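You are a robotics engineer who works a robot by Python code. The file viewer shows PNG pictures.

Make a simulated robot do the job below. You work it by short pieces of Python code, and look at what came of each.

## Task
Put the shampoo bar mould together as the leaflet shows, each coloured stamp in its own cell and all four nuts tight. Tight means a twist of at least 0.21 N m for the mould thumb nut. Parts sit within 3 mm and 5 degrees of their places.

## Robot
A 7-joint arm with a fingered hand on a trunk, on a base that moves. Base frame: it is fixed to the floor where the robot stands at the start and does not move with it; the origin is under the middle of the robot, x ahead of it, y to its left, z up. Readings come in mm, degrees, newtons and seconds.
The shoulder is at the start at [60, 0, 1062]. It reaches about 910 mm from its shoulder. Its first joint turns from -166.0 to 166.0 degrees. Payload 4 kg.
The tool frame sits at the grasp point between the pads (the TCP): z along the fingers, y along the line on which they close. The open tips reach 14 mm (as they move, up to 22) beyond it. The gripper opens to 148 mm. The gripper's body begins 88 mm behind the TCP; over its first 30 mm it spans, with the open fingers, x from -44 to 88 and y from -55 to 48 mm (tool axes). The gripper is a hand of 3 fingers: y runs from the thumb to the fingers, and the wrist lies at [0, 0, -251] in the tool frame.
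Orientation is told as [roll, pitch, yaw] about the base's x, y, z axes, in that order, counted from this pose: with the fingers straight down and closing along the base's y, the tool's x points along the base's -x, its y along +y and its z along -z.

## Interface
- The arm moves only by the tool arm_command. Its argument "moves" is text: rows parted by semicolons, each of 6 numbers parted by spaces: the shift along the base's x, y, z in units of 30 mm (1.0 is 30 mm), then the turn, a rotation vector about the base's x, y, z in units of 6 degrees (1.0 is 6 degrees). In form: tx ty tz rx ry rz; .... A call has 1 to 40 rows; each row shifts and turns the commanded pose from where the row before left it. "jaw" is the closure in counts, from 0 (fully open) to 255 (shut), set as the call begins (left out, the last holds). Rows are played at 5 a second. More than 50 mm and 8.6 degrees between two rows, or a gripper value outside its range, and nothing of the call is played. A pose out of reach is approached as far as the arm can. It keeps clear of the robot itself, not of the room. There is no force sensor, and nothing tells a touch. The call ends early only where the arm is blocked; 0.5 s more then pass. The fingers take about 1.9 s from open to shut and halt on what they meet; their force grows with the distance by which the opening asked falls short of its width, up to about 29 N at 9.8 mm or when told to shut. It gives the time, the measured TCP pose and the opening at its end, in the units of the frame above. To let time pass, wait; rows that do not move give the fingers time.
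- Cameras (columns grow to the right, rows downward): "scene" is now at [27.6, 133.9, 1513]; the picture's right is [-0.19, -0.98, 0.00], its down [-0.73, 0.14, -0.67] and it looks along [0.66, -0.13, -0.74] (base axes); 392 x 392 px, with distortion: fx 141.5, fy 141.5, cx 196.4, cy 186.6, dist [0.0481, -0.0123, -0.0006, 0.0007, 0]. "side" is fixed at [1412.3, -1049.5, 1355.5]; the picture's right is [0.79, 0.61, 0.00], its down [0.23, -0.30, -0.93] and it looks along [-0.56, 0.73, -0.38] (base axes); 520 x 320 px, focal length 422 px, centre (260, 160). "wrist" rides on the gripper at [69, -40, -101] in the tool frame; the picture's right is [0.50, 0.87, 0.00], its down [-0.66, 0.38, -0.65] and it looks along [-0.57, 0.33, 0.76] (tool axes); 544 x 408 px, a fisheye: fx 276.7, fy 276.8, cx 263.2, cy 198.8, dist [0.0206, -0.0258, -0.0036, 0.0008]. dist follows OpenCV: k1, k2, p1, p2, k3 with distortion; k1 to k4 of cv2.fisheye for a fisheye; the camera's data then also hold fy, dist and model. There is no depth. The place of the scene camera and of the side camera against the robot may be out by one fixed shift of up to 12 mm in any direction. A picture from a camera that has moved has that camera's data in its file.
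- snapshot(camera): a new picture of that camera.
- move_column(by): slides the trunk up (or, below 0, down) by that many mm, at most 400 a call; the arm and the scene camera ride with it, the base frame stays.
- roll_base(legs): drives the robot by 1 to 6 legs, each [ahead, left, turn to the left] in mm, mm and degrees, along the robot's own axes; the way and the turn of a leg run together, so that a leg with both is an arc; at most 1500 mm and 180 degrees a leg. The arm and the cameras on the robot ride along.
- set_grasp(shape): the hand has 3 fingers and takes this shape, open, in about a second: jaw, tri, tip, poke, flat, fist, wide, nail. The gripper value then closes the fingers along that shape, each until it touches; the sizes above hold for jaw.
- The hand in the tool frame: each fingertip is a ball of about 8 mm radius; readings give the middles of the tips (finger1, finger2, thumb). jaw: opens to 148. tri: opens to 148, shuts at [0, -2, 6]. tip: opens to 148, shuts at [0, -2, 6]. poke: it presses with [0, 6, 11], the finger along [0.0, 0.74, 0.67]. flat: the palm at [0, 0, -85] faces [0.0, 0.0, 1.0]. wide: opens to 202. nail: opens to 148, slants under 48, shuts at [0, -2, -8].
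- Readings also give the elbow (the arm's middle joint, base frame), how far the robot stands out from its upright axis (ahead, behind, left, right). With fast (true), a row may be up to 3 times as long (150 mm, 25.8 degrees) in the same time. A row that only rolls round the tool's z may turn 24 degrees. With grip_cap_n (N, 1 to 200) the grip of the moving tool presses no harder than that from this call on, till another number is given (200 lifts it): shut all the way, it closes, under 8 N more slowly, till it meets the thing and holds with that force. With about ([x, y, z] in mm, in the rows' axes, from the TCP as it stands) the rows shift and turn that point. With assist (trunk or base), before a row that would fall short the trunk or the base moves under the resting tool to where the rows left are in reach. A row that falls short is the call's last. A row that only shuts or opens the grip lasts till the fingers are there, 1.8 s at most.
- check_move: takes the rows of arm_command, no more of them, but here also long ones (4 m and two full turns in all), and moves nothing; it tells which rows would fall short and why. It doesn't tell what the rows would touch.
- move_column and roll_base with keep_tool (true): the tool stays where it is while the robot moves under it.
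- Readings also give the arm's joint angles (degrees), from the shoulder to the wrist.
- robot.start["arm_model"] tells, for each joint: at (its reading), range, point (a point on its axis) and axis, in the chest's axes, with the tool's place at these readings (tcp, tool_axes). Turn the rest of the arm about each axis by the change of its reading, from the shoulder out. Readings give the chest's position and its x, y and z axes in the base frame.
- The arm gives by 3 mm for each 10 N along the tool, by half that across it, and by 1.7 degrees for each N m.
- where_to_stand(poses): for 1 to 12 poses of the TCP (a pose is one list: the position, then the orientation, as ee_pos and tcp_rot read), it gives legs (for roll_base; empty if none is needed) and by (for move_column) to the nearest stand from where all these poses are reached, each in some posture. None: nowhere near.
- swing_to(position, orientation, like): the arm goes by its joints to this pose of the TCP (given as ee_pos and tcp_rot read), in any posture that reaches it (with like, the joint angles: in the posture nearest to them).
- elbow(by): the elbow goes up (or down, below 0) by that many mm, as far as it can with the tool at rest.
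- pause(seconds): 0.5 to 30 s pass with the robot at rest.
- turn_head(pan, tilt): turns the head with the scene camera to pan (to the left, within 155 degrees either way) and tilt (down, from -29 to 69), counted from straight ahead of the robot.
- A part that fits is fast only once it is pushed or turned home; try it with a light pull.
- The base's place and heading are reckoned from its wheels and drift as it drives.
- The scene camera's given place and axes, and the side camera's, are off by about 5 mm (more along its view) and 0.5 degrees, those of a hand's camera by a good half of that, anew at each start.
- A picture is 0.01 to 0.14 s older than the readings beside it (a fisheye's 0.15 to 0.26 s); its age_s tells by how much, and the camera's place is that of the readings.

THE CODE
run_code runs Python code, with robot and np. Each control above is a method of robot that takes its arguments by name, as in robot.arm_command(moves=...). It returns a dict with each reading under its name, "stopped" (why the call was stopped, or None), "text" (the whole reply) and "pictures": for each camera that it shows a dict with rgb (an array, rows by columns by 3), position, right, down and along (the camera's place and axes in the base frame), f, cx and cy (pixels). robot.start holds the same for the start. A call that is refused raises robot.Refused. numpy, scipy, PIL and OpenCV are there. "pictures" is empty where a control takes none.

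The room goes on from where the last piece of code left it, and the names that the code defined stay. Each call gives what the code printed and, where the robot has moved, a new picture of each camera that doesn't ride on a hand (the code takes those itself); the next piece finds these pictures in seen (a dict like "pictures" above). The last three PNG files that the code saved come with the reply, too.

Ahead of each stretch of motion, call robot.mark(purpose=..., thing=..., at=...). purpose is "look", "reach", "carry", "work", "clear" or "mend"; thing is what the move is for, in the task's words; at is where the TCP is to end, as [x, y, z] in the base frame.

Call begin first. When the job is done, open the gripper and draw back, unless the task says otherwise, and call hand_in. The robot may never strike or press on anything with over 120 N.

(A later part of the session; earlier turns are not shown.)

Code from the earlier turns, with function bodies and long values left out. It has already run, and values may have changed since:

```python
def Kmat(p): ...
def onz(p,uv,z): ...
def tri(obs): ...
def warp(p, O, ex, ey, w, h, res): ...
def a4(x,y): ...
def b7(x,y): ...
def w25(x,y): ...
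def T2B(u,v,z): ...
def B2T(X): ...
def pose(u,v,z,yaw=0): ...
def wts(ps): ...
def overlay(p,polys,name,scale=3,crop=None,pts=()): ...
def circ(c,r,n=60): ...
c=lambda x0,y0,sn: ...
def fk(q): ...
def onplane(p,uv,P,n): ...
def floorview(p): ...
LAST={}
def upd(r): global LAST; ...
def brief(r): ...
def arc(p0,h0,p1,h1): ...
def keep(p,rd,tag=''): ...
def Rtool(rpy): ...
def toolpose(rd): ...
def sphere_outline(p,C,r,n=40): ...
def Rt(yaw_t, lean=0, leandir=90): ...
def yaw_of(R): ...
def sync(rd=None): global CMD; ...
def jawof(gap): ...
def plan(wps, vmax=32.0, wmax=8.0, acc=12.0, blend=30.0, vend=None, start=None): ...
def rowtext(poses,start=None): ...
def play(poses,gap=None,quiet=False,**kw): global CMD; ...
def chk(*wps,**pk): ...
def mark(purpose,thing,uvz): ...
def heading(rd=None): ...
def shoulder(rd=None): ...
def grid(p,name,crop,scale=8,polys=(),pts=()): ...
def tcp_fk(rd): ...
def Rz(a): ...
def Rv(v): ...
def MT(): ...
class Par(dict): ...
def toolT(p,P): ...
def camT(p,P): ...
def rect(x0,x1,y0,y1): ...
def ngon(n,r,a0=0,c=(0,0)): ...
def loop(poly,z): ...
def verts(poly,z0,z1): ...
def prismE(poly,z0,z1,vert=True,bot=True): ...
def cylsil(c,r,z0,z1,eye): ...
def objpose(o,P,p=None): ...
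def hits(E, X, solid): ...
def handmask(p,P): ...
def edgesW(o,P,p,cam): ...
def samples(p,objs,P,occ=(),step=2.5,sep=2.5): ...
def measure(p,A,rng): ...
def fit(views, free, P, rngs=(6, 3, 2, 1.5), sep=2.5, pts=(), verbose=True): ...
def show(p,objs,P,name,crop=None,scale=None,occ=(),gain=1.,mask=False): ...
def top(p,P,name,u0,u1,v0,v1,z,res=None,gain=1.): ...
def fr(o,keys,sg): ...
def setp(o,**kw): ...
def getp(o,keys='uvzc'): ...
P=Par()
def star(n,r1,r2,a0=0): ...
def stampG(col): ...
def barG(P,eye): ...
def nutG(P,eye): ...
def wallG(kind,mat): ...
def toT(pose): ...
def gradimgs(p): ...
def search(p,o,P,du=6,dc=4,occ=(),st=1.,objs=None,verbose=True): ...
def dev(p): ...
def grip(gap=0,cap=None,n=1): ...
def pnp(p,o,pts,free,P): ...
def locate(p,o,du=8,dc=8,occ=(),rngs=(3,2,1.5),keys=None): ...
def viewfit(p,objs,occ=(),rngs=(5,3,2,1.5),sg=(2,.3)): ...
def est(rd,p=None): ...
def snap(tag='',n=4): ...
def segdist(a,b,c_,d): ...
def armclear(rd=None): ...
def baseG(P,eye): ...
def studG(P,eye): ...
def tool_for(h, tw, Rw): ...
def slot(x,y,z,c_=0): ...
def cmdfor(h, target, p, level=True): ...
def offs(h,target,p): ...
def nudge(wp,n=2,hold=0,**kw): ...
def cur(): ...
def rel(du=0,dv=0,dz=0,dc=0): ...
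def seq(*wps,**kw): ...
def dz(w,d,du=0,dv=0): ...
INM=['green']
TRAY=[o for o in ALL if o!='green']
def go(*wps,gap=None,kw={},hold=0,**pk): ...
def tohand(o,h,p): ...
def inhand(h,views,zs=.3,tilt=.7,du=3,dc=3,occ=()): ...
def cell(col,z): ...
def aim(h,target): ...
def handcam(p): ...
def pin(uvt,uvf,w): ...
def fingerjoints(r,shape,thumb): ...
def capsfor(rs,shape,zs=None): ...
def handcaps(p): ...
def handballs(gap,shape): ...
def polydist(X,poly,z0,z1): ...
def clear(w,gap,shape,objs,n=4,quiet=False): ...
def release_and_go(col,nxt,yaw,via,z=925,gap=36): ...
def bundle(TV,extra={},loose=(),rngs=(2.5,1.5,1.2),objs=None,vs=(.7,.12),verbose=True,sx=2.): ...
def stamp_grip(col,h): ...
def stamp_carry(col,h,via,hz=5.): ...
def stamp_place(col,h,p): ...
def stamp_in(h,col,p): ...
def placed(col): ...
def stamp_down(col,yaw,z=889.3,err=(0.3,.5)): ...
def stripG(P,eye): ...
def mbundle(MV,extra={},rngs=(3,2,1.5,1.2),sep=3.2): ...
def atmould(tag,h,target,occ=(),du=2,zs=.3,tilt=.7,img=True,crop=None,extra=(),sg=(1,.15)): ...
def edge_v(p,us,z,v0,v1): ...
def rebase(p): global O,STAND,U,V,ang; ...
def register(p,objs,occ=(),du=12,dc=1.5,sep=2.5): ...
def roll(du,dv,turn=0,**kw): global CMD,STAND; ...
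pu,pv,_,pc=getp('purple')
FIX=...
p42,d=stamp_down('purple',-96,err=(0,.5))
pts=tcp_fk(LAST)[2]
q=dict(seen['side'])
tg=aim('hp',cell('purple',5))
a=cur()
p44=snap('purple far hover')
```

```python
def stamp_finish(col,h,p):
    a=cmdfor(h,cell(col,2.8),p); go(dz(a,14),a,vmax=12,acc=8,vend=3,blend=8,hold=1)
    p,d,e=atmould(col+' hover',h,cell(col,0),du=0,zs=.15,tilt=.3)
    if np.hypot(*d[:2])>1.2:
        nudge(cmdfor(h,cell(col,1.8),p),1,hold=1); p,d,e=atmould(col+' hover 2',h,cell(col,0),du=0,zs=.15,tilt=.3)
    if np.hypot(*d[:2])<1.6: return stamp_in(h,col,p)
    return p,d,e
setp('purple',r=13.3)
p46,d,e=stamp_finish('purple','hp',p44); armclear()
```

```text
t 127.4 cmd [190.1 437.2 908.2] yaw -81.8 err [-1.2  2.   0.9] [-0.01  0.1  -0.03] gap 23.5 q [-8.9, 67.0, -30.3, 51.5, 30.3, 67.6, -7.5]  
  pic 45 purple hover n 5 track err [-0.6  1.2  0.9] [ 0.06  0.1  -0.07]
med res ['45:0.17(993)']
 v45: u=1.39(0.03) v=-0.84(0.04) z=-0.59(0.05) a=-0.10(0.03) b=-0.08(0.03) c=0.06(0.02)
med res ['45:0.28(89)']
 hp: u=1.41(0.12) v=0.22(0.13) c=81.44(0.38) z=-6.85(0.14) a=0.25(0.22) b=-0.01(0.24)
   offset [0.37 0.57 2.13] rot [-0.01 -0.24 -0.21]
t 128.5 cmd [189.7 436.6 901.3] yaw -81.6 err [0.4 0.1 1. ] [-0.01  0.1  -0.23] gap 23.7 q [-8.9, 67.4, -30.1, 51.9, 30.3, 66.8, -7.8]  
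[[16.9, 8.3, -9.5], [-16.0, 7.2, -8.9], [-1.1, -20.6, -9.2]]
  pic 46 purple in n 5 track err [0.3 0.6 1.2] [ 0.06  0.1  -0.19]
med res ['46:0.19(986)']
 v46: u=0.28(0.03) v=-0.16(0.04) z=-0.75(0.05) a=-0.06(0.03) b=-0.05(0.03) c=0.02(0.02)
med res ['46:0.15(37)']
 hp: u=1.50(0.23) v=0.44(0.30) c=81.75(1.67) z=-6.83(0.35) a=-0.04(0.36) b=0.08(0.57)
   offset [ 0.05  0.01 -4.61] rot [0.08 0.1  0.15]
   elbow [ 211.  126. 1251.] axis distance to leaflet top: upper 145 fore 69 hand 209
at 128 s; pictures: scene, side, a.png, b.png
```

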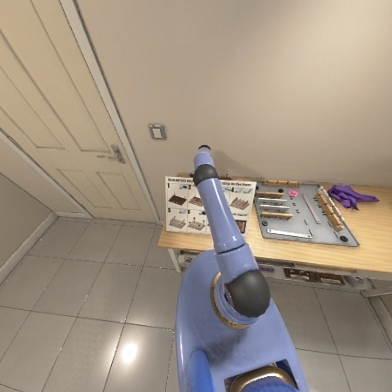

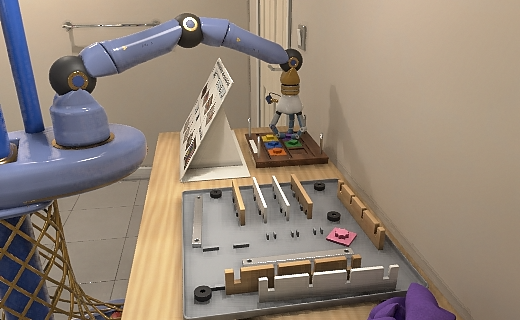

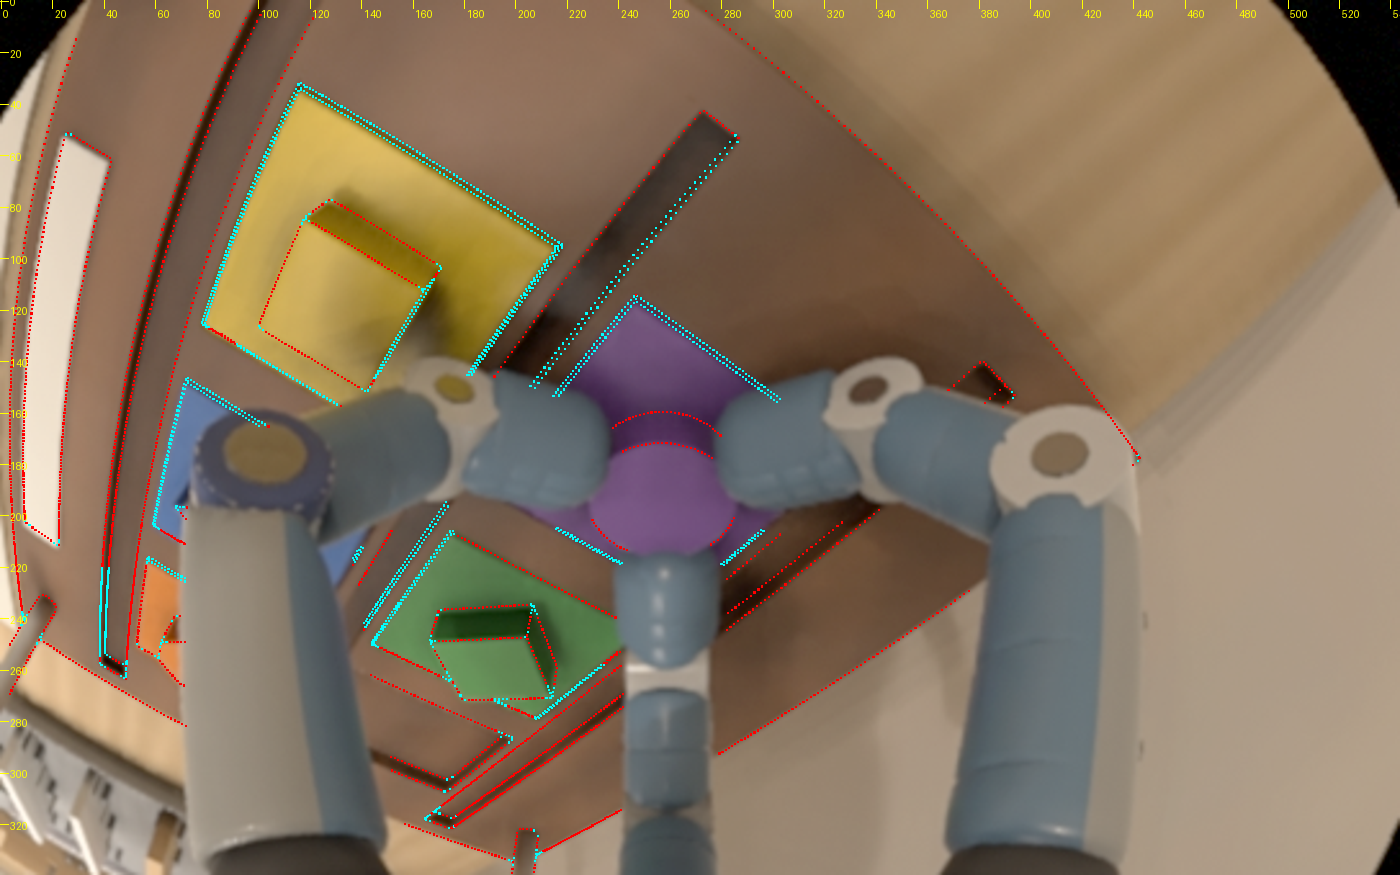

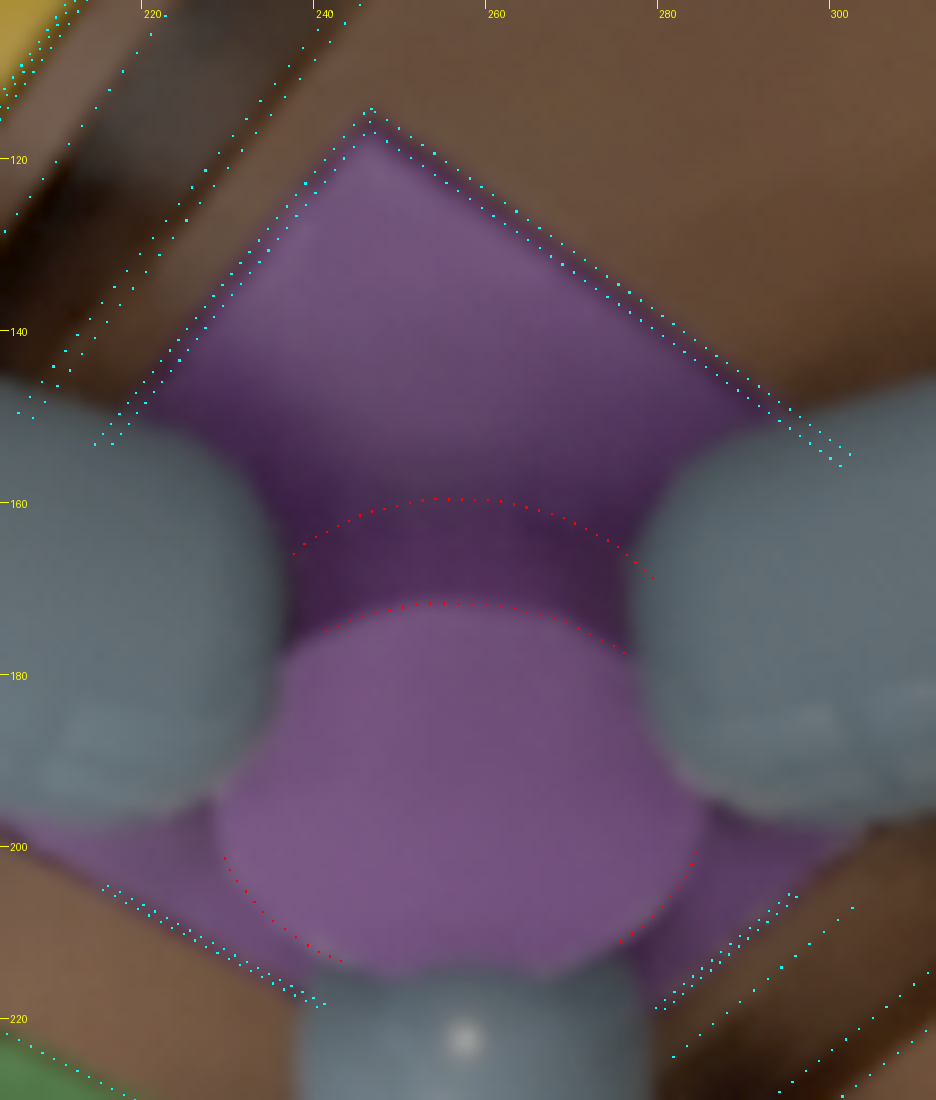

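```python
placed('purple'); a=cur(); mark('clear','purple stamp',dz(a,85)[:3]); grip(35)
go(dz(a,55),(330,410,992,-85),acc=9,vend=12,blend=35)
ku,kv,_,kc=getp('pink'); ky=kc-135; mark('reach','pink stamp',(ku,kv,889.3))
roll(216,3)
go((ku-25,kv-5,985,ky),(ku,kv-2,942,ky),vend=6,hold=1)
p47=snap('pink hover'); register(p47,['pink','barB','lA','lB','lW','nut3','c4'],TRAY); locate(p47,'pink',2,2,occ=TRAY)
show(p47,TRAY,P,'a.png',crop=(0,0,544,340),gain=1.2); show(p47,['pink'],P,'b.png')
```

```text
t 130.0 cmd [189.7 436.6 901.3] yaw -81.6 err [1.1 0.1 0.9] [-0.01  0.1  -0.23] gap 35.7 q [-8.8, 67.4, -30.1, 51.9, 30.3, 66.9, -7.8]  
   tips [[22.5, 11.9, -9.2], [-22.4, 11.8, -9.2], [0.2, -25.8, -9.5]]
t 132.1 cmd [330. 410. 992.] yaw -85.0 err [-1.  -2.3 -0.9] [0.29 0.13 0.23] gap 34.0 q [-1.8, 51.8, -34.2, 68.3, 28.7, 67.9, -20.8]  
rolled: t 134.1 shoulder [ 550.7 -166.  1150. ] heading 64.07 tcp [543.  414.5 991.6] None {}
t 136.8 cmd [780.9 410.7 942. ] yaw -86.4 err [ 3.9 -1.3 -0.5] [-0.09 -0.11  0.16] gap 34.0 q [25.3, 63.5, -32.4, 53.1, 30.4, 70.4, -39.1]  
  pic 47 pink hover n 5 track err [ 3.2 -1.2 -0.4] [-0.1  -0.1   0.21]
   coarse 0.54 [2. 0.] 0.0
   coarse 0.56 [ 0.3 -0.4] 0.0
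med res ['47:0.19(1024)']
 s7: u=1.37(0.06) v=-0.01(0.14) c=-0.19(0.02)
 v47: z=1.02(0.06) a=-0.20(0.03) b=-0.09(0.03)
   rebased by [ 1.4 -0. ] -0.19 shoulder [ 550.9 -166.5 1148.8]
search pink 0.6 [0. 0.] 0.5
med res ['47:0.11(114)']
 pink: u=781.05(0.06) v=412.61(0.06) c=48.57(0.23)
at 137 s; pictures: scene, side, a.png, b.png
```

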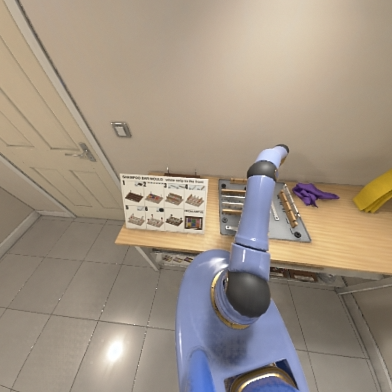

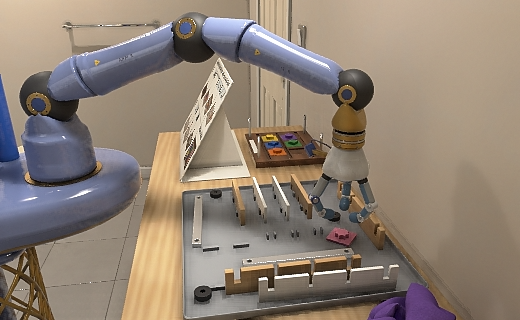

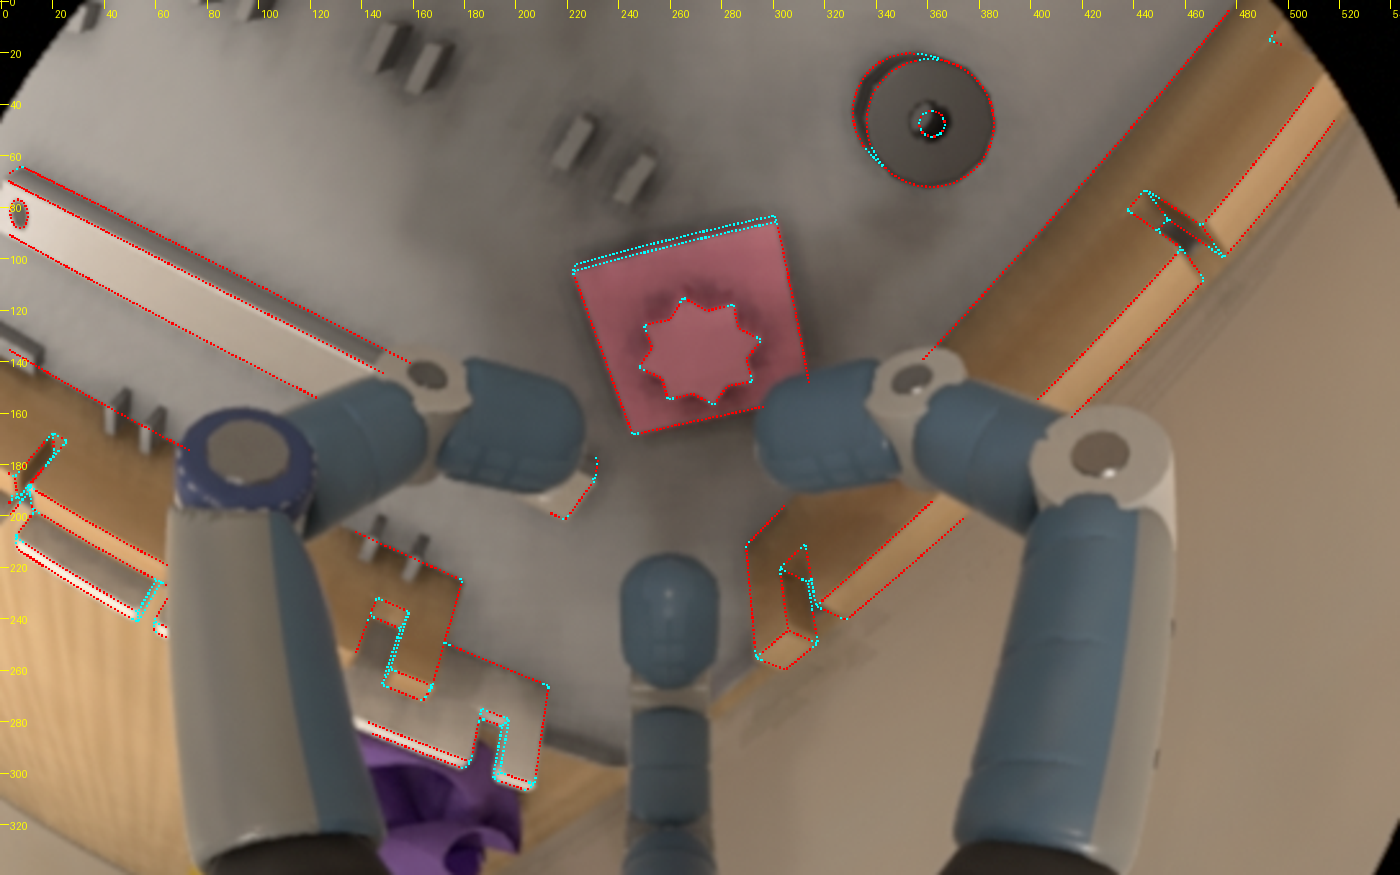

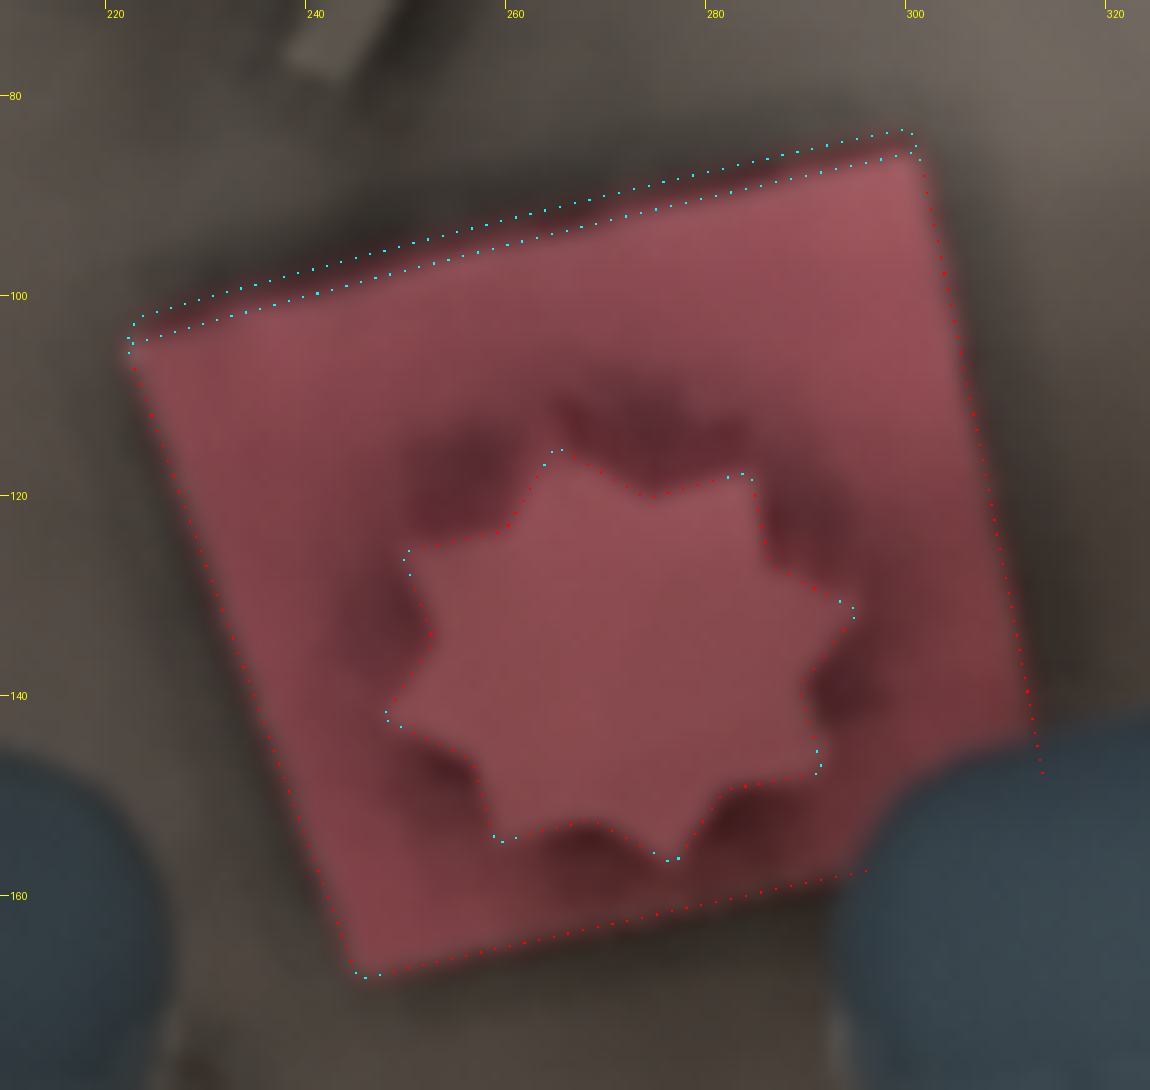

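```python
import inspect
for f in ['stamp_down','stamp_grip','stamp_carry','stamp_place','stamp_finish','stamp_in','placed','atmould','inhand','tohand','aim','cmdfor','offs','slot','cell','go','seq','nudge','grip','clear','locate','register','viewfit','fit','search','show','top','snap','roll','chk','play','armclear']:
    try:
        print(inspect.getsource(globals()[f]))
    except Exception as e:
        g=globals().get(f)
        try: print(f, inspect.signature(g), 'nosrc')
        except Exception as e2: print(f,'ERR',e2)
print(cur(), TRAY, INM)
```

```text
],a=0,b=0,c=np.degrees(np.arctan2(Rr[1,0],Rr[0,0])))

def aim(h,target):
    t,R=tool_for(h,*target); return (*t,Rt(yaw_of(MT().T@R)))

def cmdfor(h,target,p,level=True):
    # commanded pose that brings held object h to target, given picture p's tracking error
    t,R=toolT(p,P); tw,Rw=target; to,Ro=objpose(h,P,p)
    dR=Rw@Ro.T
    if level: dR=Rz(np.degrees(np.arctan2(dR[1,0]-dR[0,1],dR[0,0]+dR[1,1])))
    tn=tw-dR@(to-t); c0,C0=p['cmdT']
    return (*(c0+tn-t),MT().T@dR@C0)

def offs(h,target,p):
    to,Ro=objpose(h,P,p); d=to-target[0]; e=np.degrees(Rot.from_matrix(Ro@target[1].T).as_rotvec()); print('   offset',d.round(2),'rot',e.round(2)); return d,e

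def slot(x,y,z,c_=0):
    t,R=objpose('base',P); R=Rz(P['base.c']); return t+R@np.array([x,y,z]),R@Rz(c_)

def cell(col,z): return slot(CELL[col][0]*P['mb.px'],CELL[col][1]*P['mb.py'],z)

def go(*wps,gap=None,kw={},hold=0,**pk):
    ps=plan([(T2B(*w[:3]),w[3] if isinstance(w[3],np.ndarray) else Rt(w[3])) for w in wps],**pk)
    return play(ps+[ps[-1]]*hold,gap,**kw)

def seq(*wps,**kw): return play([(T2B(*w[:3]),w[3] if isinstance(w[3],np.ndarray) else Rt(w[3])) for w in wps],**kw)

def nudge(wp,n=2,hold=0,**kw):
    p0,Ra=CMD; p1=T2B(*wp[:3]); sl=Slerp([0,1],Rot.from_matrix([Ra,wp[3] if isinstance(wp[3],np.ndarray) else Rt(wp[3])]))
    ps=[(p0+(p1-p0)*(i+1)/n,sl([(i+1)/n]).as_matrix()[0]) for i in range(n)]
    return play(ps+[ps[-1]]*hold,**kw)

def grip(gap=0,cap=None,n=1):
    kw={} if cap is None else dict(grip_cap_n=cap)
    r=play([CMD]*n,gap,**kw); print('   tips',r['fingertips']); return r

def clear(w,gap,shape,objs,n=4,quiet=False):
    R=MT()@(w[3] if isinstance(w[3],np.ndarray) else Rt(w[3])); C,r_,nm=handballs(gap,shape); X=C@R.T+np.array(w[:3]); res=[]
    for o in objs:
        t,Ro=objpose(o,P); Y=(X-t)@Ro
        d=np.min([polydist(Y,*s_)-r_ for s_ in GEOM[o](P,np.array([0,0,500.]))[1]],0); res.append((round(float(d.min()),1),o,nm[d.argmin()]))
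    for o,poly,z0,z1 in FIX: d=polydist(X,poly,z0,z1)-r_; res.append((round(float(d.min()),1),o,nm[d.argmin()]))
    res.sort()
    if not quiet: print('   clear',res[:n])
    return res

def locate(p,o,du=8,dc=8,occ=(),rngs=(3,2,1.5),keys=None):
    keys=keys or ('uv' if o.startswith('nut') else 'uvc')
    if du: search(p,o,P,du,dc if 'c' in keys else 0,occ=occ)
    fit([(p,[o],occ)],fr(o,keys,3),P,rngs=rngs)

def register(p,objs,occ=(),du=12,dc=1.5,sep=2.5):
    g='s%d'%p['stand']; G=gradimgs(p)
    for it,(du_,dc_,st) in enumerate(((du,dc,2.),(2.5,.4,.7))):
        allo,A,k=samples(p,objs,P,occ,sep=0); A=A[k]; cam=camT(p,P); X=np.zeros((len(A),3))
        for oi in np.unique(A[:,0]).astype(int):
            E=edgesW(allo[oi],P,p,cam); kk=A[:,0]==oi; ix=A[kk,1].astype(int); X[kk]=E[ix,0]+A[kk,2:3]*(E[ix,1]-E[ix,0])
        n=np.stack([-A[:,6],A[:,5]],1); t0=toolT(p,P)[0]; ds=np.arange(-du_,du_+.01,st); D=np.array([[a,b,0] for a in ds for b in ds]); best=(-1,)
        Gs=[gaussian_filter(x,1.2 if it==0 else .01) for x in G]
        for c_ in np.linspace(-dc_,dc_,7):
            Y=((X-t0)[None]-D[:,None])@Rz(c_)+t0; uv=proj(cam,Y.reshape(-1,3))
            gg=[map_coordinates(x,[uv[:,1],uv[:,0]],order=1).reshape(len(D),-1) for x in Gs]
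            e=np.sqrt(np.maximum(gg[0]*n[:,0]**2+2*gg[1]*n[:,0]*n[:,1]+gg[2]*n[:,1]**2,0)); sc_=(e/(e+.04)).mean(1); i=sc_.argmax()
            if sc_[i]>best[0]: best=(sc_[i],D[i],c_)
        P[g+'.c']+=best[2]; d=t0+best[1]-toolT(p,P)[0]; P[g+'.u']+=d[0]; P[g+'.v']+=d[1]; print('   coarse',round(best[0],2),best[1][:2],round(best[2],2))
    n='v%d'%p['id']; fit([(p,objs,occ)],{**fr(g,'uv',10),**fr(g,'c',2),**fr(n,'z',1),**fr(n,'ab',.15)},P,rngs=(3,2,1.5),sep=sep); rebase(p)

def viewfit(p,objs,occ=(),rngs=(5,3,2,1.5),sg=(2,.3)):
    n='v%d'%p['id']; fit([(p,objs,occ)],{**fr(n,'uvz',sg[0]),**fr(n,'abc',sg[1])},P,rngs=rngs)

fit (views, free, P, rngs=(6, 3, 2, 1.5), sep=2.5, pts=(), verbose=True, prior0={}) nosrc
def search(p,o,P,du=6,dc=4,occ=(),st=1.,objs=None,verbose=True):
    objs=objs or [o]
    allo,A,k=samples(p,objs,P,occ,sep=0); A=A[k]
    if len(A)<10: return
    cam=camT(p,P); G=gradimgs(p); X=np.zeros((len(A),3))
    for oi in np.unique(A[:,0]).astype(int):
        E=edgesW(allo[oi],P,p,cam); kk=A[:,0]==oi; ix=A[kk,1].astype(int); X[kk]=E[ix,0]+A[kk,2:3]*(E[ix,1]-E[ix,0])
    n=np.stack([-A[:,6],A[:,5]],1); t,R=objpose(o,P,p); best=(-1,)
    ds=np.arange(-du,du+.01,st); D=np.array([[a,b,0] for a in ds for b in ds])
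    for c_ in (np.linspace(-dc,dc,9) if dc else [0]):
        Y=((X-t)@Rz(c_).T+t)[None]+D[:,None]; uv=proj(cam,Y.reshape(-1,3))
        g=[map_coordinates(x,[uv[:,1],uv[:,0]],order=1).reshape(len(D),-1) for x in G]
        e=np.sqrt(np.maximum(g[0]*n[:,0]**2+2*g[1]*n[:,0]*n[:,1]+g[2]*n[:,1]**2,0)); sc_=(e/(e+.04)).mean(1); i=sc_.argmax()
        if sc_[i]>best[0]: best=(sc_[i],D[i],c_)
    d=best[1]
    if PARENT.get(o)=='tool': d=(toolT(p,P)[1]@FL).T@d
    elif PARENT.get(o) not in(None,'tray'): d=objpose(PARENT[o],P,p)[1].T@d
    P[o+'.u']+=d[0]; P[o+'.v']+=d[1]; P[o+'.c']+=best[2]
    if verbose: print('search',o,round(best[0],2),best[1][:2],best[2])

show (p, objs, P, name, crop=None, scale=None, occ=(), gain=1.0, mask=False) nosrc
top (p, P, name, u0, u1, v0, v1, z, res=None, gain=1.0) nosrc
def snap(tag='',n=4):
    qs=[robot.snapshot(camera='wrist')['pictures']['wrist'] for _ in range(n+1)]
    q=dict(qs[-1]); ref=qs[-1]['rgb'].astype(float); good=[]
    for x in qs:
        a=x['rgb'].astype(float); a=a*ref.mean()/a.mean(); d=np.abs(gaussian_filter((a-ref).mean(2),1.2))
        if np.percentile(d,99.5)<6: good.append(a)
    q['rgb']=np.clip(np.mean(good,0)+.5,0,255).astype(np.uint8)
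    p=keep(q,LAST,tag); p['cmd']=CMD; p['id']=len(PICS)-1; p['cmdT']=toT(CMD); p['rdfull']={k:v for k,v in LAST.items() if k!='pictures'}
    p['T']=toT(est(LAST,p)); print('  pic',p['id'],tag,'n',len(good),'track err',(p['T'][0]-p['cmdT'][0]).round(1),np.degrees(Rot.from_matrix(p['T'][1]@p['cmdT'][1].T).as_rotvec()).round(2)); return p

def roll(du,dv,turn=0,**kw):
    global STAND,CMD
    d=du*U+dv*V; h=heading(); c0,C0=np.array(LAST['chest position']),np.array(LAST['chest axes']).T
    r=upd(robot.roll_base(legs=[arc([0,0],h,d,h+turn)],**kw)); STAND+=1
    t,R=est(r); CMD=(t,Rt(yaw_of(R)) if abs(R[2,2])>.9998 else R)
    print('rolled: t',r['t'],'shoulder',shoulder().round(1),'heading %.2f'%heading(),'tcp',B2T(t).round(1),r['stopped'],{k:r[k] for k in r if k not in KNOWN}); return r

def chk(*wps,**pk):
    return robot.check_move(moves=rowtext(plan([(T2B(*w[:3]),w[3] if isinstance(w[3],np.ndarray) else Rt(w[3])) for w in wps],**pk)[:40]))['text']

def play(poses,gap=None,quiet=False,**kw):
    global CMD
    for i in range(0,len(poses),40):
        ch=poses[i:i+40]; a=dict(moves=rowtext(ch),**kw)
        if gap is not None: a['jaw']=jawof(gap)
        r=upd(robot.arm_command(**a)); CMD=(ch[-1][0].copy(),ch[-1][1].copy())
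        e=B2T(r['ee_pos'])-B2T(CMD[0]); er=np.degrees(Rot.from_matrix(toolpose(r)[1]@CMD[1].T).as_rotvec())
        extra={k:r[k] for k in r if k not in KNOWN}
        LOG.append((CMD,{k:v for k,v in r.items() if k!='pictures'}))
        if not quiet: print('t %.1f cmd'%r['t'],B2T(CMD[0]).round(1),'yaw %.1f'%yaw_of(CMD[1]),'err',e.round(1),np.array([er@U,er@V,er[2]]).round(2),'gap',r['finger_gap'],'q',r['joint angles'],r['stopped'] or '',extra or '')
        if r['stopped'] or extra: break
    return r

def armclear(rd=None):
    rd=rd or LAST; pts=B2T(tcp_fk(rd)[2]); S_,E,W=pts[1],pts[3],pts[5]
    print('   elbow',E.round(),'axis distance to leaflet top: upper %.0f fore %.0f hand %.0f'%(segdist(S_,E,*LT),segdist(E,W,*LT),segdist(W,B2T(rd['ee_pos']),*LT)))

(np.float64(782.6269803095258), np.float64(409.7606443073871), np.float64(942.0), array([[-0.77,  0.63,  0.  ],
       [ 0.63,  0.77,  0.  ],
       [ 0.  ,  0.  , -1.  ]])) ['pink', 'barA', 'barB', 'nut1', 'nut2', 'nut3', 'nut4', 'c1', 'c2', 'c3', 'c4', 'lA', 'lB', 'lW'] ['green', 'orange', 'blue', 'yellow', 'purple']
at 137 s; pictures: none, as the robot has not moved
```

```python
p,d=stamp_down('pink',ky,err=(2,0)); print(d)
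if d<3.5:
    p,r=stamp_grip('pink','hk'); print(getp('hk','uvzabc'))
else:
    show(p,['pink'],P,'a.png',gain=1.4)
```

```text
t 138.5 cmd [778.5 412.3 889.3] yaw -86.4 err [ 1.4  0.9 -0.9] [ 0.01 -0.1  -0.03] gap 34.5 q [25.4, 68.0, -30.7, 53.1, 31.2, 65.5, -38.8]  
  pic 48 pink down n 2 track err [1.9 0.7 0.3] [ 0.01 -0.11  0.02]
search pink 0.54 [-2.  1.] -1.0
2.23606797749979
t 139.6 cmd [778.5 412.3 889.3] yaw -86.4 err [ 1.2 -0.3  0.7] [ 0.01 -0.1  -0.03] gap 25.3 q [25.4, 68.0, -30.6, 53.2, 31.2, 65.4, -38.8]  
   tips [[18.3, 10.2, -8.9], [-15.9, 9.4, -8.5], [-0.7, -19.6, -9.2]]
  pic 49 pink gripped n 5 track err [1.7 0.4 0.4] [ 0.04 -0.1   0.04]
search hk 0.53 [-2.5  1. ] -1.0
med res ['49:0.29(148)']
 hk: u=-0.70(0.09) v=-1.55(0.15) c=134.32(0.18) z=-6.65(0.21) a=0.56(0.21) b=0.33(0.21)
[ -0.7   -1.55  -6.65   0.56   0.33 134.32]
at 140 s; pictures: scene, side, a.png
```

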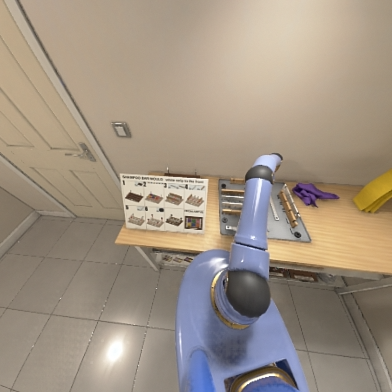

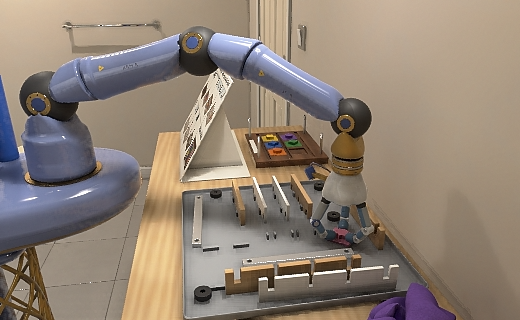

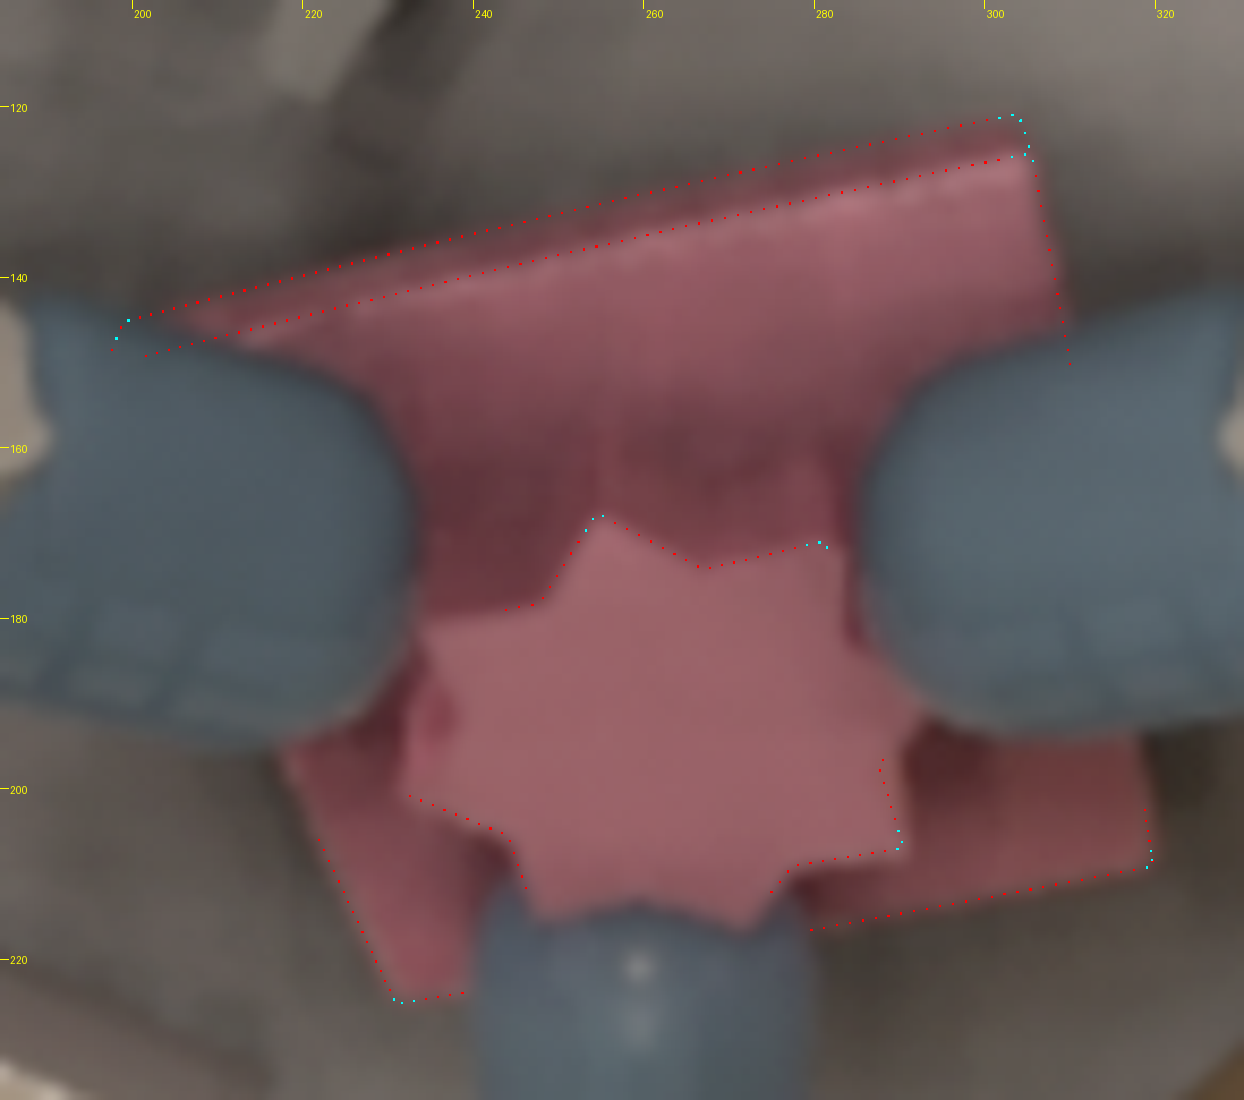

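```python
if 'pink' in TRAY: TRAY.remove('pink')
c0=P['hk.c']
for k in (0,-90,-180):
    P['hk.c']=c0+k; tg=aim('hk',cell('pink',-4)); print(k,np.round(tg[:3],1),round(yaw_of(tg[3]),1)); clear(tg,36,'nail',['studs']+INM)
P['hk.c']=c0-90
tg=aim('hk',cell('pink',5))
print(chk(dz(cur(),60),(740,410,1000,-80),(430,425,1000,-50),dz(tg,75),tg,blend=45,acc=7,vend=4.5))
```

```text
0 [320.6 433.6 902.2] -134.5
   clear [(8.3, 'orange', 'f2.2'), (10.7, 'blue', 'f2.1'), (10.8, 'green', 'f2.2'), (34.7, 'studs', 'body-95')]
-90 [321.5 435.8 902.2] -44.5
   clear [(4.4, 'studs', 'f1.0'), (5.2, 'green', 'f0.2'), (10.8, 'orange', 'f2.2'), (23.8, 'blue', 'f0.2')]
-180 [319.2 436.8 902.2] 45.5
   clear [(4.4, 'green', 'f1.2'), (4.5, 'orange', 'f0.1'), (5.3, 'studs', 'f2.0'), (40.8, 'blue', 'f0.2')]
every row is in reach
fingertips at the last pose, as now bent (base frame): [[748.0, -11.0, 920.0], [782.0, -10.0, 920.0], [768.0, -40.0, 920.0]]
at 140 s; pictures: scene, side
```

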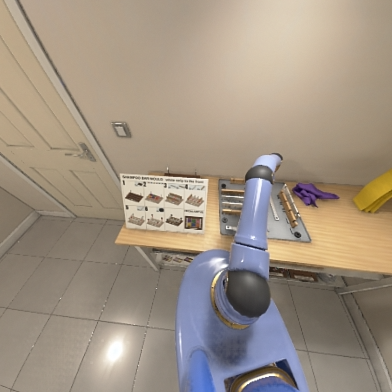

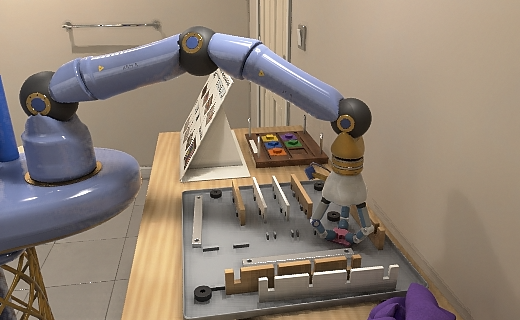

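```python
P['hk.c']=c0
p,d,e=stamp_carry('pink','hk',[(740,410,1000,-92),(430,425,1000,-128)],hz=6.)
```

```text
[320.6 433.6 912.2] -134.5
   clear [(8.3, 'orange', 'f2.2'), (10.7, 'blue', 'f2.1'), (10.8, 'green', 'f2.2'), (34.7, 'studs', 'body-95')]
t 145.0 cmd [320.6 433.6 912.2] yaw -134.5 err [0.3 0.3 0.4] [0.14 0.14 0.06] gap 24.5 q [-16.5, 72.1, -37.5, 42.1, 37.1, 73.5, 52.5]  
   elbow [ 389.  121. 1225.] axis distance to leaflet top: upper 133 fore 56 hand 205
[[17.6, 9.6, -7.7], [-16.5, 9.3, -8.2], [-0.7, -19.6, -9.2]]
  pic 50 pink hover n 5 track err [1.3 0.2 0. ] [0.25 0.12 0.12]
med res ['50:0.15(757)']
 v50: u=1.72(0.06) v=-0.54(0.04) z=0.78(0.07) a=0.08(0.04) b=-0.37(0.04) c=0.35(0.03)
search hk 0.61 [0.5 0. ] 0.0
med res ['50:0.10(135)']
 hk: u=-1.00(0.10) v=-1.34(0.15) c=134.36(0.20) z=-6.34(0.22) a=0.39(0.31) b=-0.27(0.25)
   offset [ 3.46 -0.27  7.12] rot [-0.13 -0.34  0.51]
at 145 s; pictures: scene, side, a.png, b.png
```

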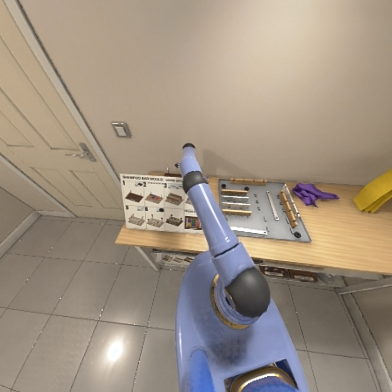

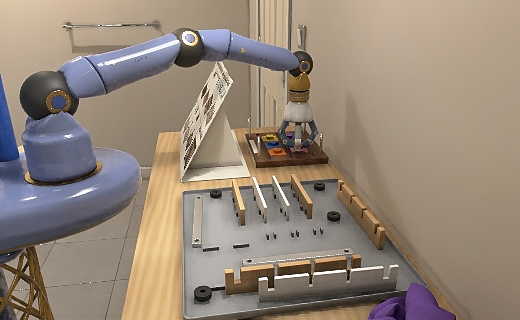

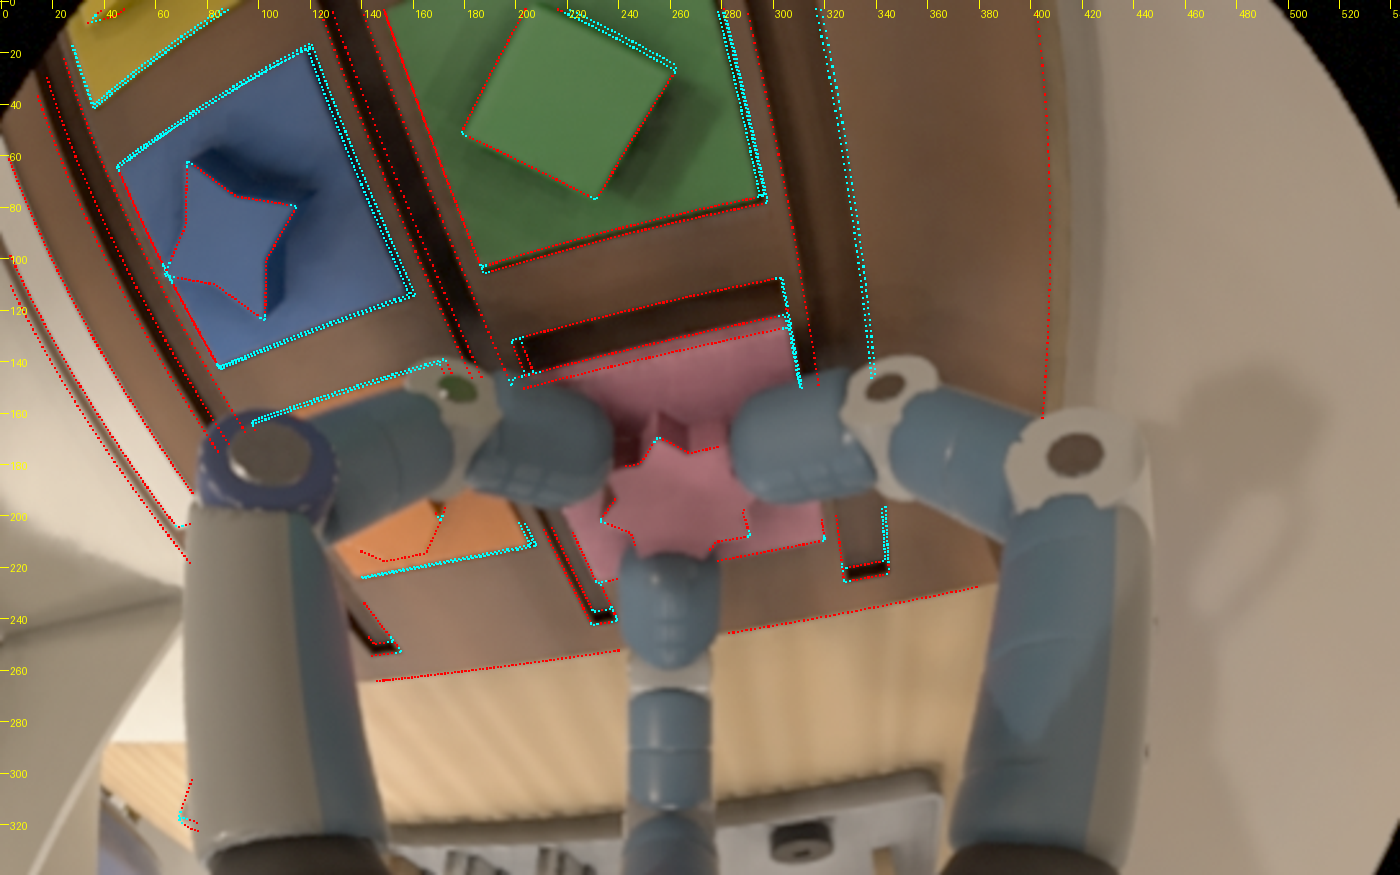

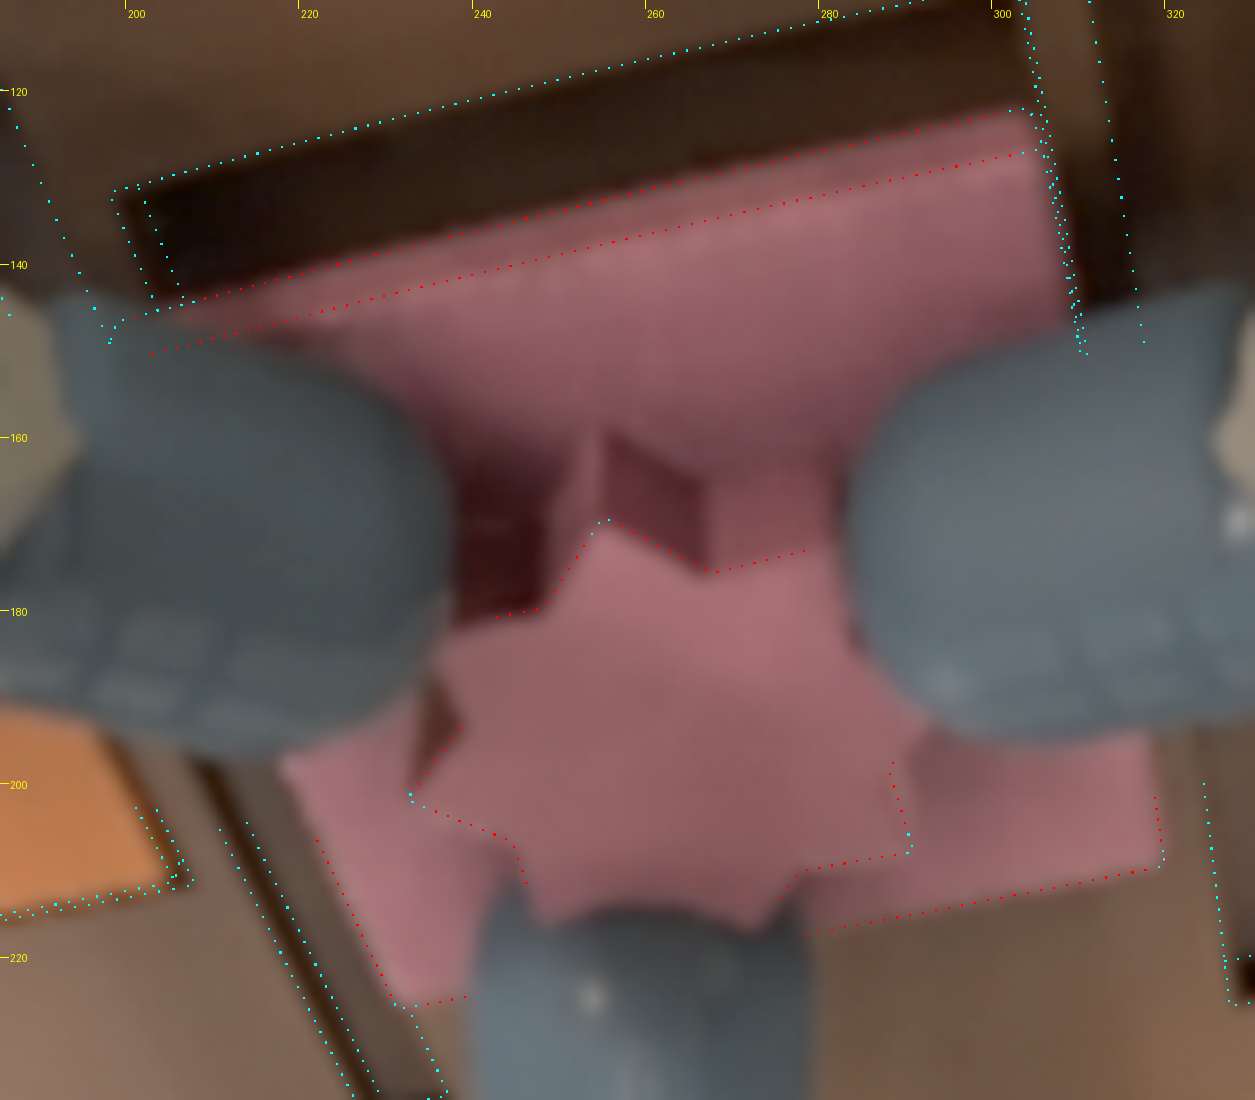

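```python
res=stamp_place('pink','hk',p)
```

```text
t 145.9 cmd [317.1 433.8 907. ] yaw -135.0 err [ 0.3  0.3 -0. ] [0.21 0.07 0.17] gap 24.6 q [-16.6, 72.8, -37.4, 41.5, 37.2, 73.3, 53.5]  
  pic 51 pink hover 2 n 5 track err [ 1.2  0.3 -0.2] [0.28 0.04 0.18]
med res ['51:0.33(515)']
 v51: u=-0.80(0.28) v=0.94(0.06) z=1.86(0.14) a=-0.12(0.05) b=0.26(0.07) c=0.14(0.06)
med res ['51:0.15(145)']
 hk: u=-1.06(0.08) v=-1.18(0.10) c=134.96(0.16) z=-6.24(0.13) a=0.65(0.20) b=-0.30(0.19)
   offset [-2.49  1.55  2.9 ] rot [-0.52  0.06  0.46]
at 146 s; pictures: scene, side, a.png, b.png
```

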